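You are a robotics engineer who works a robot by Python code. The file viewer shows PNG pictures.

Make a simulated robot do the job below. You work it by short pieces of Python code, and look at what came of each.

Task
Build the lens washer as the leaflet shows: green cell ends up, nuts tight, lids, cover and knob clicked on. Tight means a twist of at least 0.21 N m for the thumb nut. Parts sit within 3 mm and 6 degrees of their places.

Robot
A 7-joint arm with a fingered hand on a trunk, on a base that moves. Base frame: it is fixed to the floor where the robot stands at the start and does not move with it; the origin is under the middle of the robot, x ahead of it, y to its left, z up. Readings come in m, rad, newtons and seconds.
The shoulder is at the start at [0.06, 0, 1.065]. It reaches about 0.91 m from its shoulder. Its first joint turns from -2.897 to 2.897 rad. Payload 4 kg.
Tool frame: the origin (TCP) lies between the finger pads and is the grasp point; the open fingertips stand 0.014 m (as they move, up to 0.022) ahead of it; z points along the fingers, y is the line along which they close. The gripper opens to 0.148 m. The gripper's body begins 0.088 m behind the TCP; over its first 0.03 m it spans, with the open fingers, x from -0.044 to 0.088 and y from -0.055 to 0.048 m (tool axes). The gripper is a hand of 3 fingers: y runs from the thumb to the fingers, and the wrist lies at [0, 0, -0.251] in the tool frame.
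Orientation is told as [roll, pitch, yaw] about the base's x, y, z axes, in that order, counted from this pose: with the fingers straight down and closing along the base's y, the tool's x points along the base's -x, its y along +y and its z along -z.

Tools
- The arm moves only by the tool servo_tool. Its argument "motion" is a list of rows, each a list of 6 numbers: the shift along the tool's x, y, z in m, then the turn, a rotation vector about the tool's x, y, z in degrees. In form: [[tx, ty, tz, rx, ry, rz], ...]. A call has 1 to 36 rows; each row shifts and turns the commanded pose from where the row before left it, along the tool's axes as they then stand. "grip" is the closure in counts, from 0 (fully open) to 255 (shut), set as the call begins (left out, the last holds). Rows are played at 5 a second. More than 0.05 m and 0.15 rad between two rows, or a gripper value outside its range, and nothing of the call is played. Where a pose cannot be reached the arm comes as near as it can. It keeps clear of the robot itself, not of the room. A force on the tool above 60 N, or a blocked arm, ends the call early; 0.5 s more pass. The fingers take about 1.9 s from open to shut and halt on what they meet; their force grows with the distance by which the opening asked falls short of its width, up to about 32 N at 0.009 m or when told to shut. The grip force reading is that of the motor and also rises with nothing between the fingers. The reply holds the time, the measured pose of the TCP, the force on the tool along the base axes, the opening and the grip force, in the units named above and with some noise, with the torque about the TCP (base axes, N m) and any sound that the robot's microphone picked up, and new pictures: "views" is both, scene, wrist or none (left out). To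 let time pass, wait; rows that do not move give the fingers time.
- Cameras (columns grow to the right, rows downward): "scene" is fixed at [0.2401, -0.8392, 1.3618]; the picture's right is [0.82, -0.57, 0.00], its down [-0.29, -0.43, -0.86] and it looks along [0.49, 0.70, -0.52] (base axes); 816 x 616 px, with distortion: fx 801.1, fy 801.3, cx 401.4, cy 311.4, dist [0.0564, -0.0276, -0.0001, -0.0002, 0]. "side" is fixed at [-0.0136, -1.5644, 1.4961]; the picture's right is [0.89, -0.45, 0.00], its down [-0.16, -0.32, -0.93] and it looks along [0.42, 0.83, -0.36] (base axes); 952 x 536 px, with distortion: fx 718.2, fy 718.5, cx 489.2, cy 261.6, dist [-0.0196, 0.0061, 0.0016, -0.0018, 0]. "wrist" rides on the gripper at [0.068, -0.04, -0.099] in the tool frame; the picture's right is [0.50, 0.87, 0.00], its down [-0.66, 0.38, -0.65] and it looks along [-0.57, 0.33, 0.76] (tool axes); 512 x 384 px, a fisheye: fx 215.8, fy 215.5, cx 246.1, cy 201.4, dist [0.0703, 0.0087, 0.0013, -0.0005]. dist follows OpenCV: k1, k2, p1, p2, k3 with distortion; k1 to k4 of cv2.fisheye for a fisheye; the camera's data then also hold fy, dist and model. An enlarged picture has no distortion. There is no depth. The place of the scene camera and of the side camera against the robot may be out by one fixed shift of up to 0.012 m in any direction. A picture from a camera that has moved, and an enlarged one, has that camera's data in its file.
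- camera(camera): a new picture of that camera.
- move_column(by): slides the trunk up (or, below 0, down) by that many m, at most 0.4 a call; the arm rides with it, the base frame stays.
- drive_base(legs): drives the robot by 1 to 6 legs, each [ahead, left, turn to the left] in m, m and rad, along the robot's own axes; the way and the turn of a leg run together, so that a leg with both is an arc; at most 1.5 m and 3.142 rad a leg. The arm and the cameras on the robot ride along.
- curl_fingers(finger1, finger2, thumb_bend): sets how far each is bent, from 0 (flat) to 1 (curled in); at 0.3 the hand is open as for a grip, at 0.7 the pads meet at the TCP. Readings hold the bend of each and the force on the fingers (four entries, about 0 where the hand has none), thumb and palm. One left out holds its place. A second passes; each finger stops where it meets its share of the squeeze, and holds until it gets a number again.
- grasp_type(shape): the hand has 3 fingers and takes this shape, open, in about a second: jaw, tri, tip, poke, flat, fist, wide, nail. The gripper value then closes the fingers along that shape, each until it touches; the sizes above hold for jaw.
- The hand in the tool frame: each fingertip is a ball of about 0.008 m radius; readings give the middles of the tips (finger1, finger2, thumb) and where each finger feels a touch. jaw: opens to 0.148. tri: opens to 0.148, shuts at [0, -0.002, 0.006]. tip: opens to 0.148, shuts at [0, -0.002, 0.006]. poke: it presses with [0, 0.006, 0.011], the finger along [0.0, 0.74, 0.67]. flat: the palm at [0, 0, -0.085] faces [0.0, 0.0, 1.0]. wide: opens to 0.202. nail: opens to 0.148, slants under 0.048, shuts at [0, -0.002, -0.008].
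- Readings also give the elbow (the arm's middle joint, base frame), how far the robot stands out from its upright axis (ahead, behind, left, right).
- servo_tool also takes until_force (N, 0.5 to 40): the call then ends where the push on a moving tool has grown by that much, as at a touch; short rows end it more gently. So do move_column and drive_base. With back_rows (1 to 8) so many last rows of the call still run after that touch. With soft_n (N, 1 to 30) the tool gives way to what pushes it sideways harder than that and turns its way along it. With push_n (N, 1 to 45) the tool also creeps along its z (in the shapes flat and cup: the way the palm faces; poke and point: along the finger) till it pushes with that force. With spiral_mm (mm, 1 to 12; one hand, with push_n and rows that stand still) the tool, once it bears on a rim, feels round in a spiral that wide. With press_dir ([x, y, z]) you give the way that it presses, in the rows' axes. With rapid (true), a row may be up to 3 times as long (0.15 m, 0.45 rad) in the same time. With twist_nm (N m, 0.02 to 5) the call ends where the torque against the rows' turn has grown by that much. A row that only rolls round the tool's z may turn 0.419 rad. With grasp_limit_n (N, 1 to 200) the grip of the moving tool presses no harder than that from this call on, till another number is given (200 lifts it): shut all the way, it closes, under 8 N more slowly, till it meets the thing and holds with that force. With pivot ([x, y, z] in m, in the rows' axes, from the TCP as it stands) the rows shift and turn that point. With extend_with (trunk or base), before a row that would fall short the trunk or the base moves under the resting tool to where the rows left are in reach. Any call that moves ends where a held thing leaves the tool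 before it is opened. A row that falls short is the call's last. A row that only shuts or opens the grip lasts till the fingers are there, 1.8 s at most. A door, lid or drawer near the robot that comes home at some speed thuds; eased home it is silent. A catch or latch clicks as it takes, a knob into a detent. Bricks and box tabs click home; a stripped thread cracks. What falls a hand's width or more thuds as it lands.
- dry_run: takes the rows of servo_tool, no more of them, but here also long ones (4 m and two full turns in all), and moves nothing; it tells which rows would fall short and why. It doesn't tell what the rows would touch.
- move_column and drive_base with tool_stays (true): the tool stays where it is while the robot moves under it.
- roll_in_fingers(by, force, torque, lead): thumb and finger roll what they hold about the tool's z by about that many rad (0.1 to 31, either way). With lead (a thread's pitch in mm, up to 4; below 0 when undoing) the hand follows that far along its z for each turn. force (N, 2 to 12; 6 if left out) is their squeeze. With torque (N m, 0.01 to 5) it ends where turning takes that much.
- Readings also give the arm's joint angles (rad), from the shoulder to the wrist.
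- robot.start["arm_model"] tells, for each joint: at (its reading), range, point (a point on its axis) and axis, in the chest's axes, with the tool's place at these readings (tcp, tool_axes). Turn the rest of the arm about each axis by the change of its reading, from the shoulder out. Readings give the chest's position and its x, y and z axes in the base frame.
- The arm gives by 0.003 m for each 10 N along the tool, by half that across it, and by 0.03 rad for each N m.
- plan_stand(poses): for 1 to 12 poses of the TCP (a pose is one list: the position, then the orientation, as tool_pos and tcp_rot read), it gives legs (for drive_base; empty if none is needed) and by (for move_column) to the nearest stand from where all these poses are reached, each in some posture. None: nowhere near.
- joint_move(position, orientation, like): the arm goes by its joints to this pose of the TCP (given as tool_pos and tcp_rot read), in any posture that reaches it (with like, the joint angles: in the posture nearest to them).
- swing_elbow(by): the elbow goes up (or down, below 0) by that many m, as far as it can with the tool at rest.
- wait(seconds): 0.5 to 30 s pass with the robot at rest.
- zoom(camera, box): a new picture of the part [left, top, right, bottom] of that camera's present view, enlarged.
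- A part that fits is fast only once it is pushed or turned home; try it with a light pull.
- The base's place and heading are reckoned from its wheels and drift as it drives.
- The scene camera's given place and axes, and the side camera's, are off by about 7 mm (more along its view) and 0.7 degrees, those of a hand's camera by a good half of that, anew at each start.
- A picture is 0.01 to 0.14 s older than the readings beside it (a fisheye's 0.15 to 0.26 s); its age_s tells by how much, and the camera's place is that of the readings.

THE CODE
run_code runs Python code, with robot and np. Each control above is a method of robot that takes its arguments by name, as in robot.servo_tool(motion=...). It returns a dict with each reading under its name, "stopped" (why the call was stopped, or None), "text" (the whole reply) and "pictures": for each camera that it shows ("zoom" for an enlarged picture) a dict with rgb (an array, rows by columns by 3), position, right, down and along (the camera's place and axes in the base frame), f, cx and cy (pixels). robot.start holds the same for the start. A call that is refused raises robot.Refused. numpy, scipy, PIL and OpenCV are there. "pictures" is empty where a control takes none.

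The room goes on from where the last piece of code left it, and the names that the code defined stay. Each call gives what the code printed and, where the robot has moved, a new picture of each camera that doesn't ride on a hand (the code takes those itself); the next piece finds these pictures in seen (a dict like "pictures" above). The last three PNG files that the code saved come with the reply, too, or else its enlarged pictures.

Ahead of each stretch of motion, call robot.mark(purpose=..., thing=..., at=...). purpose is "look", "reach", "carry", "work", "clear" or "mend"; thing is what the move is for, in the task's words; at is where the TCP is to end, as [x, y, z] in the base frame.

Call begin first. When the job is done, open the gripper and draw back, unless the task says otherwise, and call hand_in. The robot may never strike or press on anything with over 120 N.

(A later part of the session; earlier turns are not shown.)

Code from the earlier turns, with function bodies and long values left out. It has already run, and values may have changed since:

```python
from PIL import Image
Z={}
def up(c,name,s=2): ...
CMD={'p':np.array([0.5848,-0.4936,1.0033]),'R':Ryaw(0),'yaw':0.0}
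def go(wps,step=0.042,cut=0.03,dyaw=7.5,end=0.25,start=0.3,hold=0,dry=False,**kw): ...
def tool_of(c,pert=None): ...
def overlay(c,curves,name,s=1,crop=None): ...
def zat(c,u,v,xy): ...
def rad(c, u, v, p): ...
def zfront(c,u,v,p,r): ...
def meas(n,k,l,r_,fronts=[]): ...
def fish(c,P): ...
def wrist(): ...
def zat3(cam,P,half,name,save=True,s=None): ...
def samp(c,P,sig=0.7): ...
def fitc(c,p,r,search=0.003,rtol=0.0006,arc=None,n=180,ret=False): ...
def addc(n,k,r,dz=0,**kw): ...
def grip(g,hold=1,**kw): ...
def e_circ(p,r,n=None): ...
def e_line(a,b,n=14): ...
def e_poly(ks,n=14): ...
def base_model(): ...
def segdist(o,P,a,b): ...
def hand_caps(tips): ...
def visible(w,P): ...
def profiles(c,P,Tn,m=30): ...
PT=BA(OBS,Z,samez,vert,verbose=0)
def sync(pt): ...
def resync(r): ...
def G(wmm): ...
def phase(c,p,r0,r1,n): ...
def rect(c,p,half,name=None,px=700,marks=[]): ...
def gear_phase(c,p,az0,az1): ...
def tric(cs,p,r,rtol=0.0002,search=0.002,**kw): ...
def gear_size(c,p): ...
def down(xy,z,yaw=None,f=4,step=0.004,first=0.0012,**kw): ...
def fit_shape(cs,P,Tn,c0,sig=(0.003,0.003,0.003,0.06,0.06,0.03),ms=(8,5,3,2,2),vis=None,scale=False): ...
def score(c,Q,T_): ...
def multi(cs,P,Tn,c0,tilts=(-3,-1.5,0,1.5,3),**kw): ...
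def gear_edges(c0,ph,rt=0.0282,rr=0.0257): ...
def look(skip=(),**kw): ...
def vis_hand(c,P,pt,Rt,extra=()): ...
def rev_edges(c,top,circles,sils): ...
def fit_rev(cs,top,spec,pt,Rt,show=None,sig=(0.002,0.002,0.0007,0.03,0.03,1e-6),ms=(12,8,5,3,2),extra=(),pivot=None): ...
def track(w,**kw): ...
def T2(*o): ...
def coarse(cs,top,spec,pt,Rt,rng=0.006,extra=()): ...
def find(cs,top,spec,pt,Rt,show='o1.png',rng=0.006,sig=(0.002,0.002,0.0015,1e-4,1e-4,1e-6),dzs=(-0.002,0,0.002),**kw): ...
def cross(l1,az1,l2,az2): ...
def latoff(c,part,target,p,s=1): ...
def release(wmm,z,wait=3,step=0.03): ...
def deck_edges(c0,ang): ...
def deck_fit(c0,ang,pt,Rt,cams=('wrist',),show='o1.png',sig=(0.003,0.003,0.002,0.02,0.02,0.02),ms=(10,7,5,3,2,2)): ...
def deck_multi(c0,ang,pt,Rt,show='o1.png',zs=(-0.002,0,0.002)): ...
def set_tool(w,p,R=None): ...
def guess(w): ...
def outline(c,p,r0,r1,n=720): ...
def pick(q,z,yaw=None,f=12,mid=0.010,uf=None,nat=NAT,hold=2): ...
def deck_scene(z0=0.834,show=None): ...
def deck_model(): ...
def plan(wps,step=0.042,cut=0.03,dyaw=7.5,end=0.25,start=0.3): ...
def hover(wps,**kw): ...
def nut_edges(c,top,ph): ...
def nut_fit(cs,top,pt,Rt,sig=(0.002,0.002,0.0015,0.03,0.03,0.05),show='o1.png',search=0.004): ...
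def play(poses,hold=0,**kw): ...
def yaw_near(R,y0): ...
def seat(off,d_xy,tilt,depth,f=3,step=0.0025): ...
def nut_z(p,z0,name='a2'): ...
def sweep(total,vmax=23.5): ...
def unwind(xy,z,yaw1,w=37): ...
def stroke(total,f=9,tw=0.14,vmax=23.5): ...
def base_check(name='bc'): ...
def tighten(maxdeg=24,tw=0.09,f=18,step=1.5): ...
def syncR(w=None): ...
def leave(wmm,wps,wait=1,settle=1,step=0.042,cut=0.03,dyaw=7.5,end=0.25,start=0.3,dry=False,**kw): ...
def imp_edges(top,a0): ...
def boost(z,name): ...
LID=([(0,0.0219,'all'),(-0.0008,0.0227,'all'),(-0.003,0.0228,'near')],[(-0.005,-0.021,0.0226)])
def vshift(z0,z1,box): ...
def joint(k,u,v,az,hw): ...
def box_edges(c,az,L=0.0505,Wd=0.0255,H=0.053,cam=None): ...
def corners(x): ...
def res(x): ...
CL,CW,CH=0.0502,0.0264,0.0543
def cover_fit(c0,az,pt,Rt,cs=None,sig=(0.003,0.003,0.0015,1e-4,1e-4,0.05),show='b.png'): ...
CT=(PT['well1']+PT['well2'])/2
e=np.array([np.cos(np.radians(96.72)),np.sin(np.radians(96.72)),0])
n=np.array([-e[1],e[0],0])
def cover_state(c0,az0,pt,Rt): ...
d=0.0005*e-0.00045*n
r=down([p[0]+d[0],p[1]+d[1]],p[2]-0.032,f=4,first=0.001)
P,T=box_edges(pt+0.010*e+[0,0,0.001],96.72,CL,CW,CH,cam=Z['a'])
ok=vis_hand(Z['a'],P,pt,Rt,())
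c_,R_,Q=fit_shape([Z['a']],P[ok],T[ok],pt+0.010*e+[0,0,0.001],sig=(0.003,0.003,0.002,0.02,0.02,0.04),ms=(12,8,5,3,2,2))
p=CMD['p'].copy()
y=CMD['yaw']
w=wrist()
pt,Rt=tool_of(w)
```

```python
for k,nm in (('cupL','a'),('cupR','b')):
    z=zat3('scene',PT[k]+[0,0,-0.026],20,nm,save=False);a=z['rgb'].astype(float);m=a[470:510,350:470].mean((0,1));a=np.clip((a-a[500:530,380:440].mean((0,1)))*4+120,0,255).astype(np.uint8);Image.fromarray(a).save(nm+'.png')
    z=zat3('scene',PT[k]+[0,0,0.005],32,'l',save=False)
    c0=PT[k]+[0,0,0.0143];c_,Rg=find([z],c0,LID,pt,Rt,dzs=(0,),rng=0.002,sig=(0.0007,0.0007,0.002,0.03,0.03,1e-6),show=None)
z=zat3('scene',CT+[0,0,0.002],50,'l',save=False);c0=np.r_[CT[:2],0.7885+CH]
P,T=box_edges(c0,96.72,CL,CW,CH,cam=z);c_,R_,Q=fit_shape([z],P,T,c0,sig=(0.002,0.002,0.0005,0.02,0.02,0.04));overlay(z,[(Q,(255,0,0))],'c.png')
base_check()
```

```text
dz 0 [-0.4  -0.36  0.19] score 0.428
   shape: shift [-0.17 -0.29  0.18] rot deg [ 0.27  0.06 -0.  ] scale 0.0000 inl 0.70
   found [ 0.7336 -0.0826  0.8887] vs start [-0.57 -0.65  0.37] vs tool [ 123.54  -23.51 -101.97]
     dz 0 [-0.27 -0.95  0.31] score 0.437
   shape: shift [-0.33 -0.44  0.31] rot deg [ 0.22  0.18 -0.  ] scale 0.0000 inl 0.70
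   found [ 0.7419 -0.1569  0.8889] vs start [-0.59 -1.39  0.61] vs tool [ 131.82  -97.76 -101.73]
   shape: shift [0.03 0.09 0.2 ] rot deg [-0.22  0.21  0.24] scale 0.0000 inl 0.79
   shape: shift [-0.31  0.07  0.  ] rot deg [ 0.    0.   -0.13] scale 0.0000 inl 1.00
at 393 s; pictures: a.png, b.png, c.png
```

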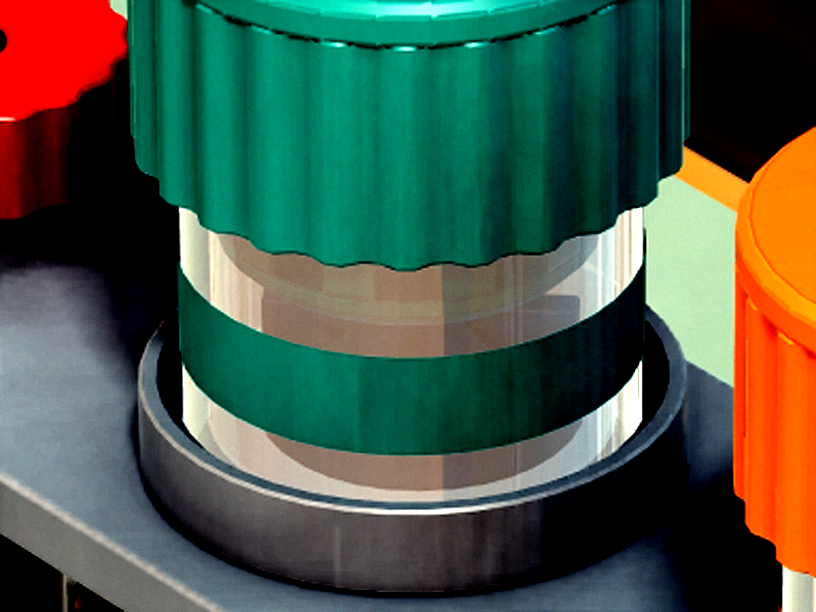

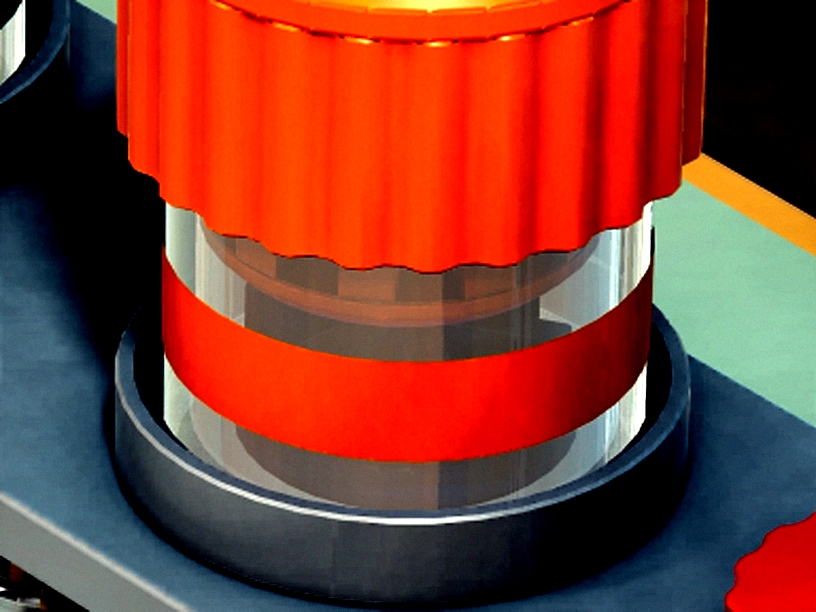

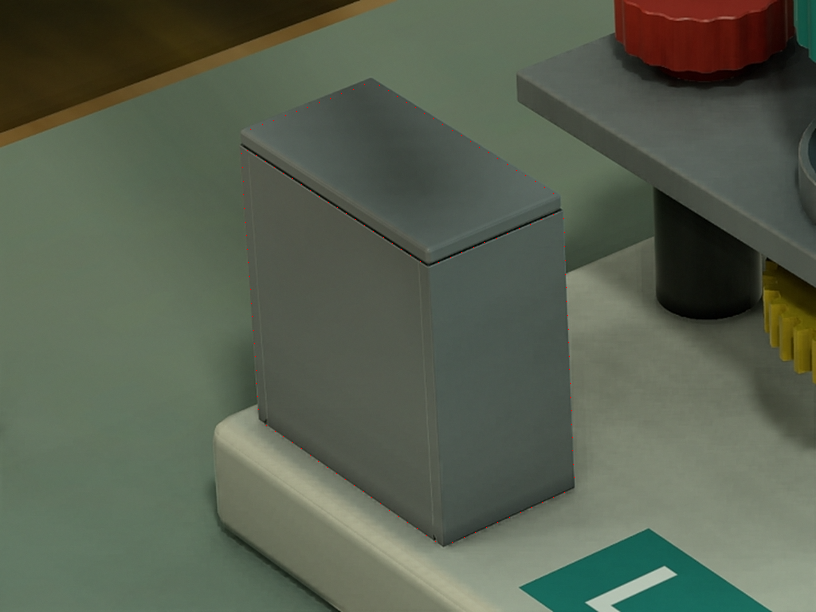

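Request:
hand_in()

```text
Handed in.
```

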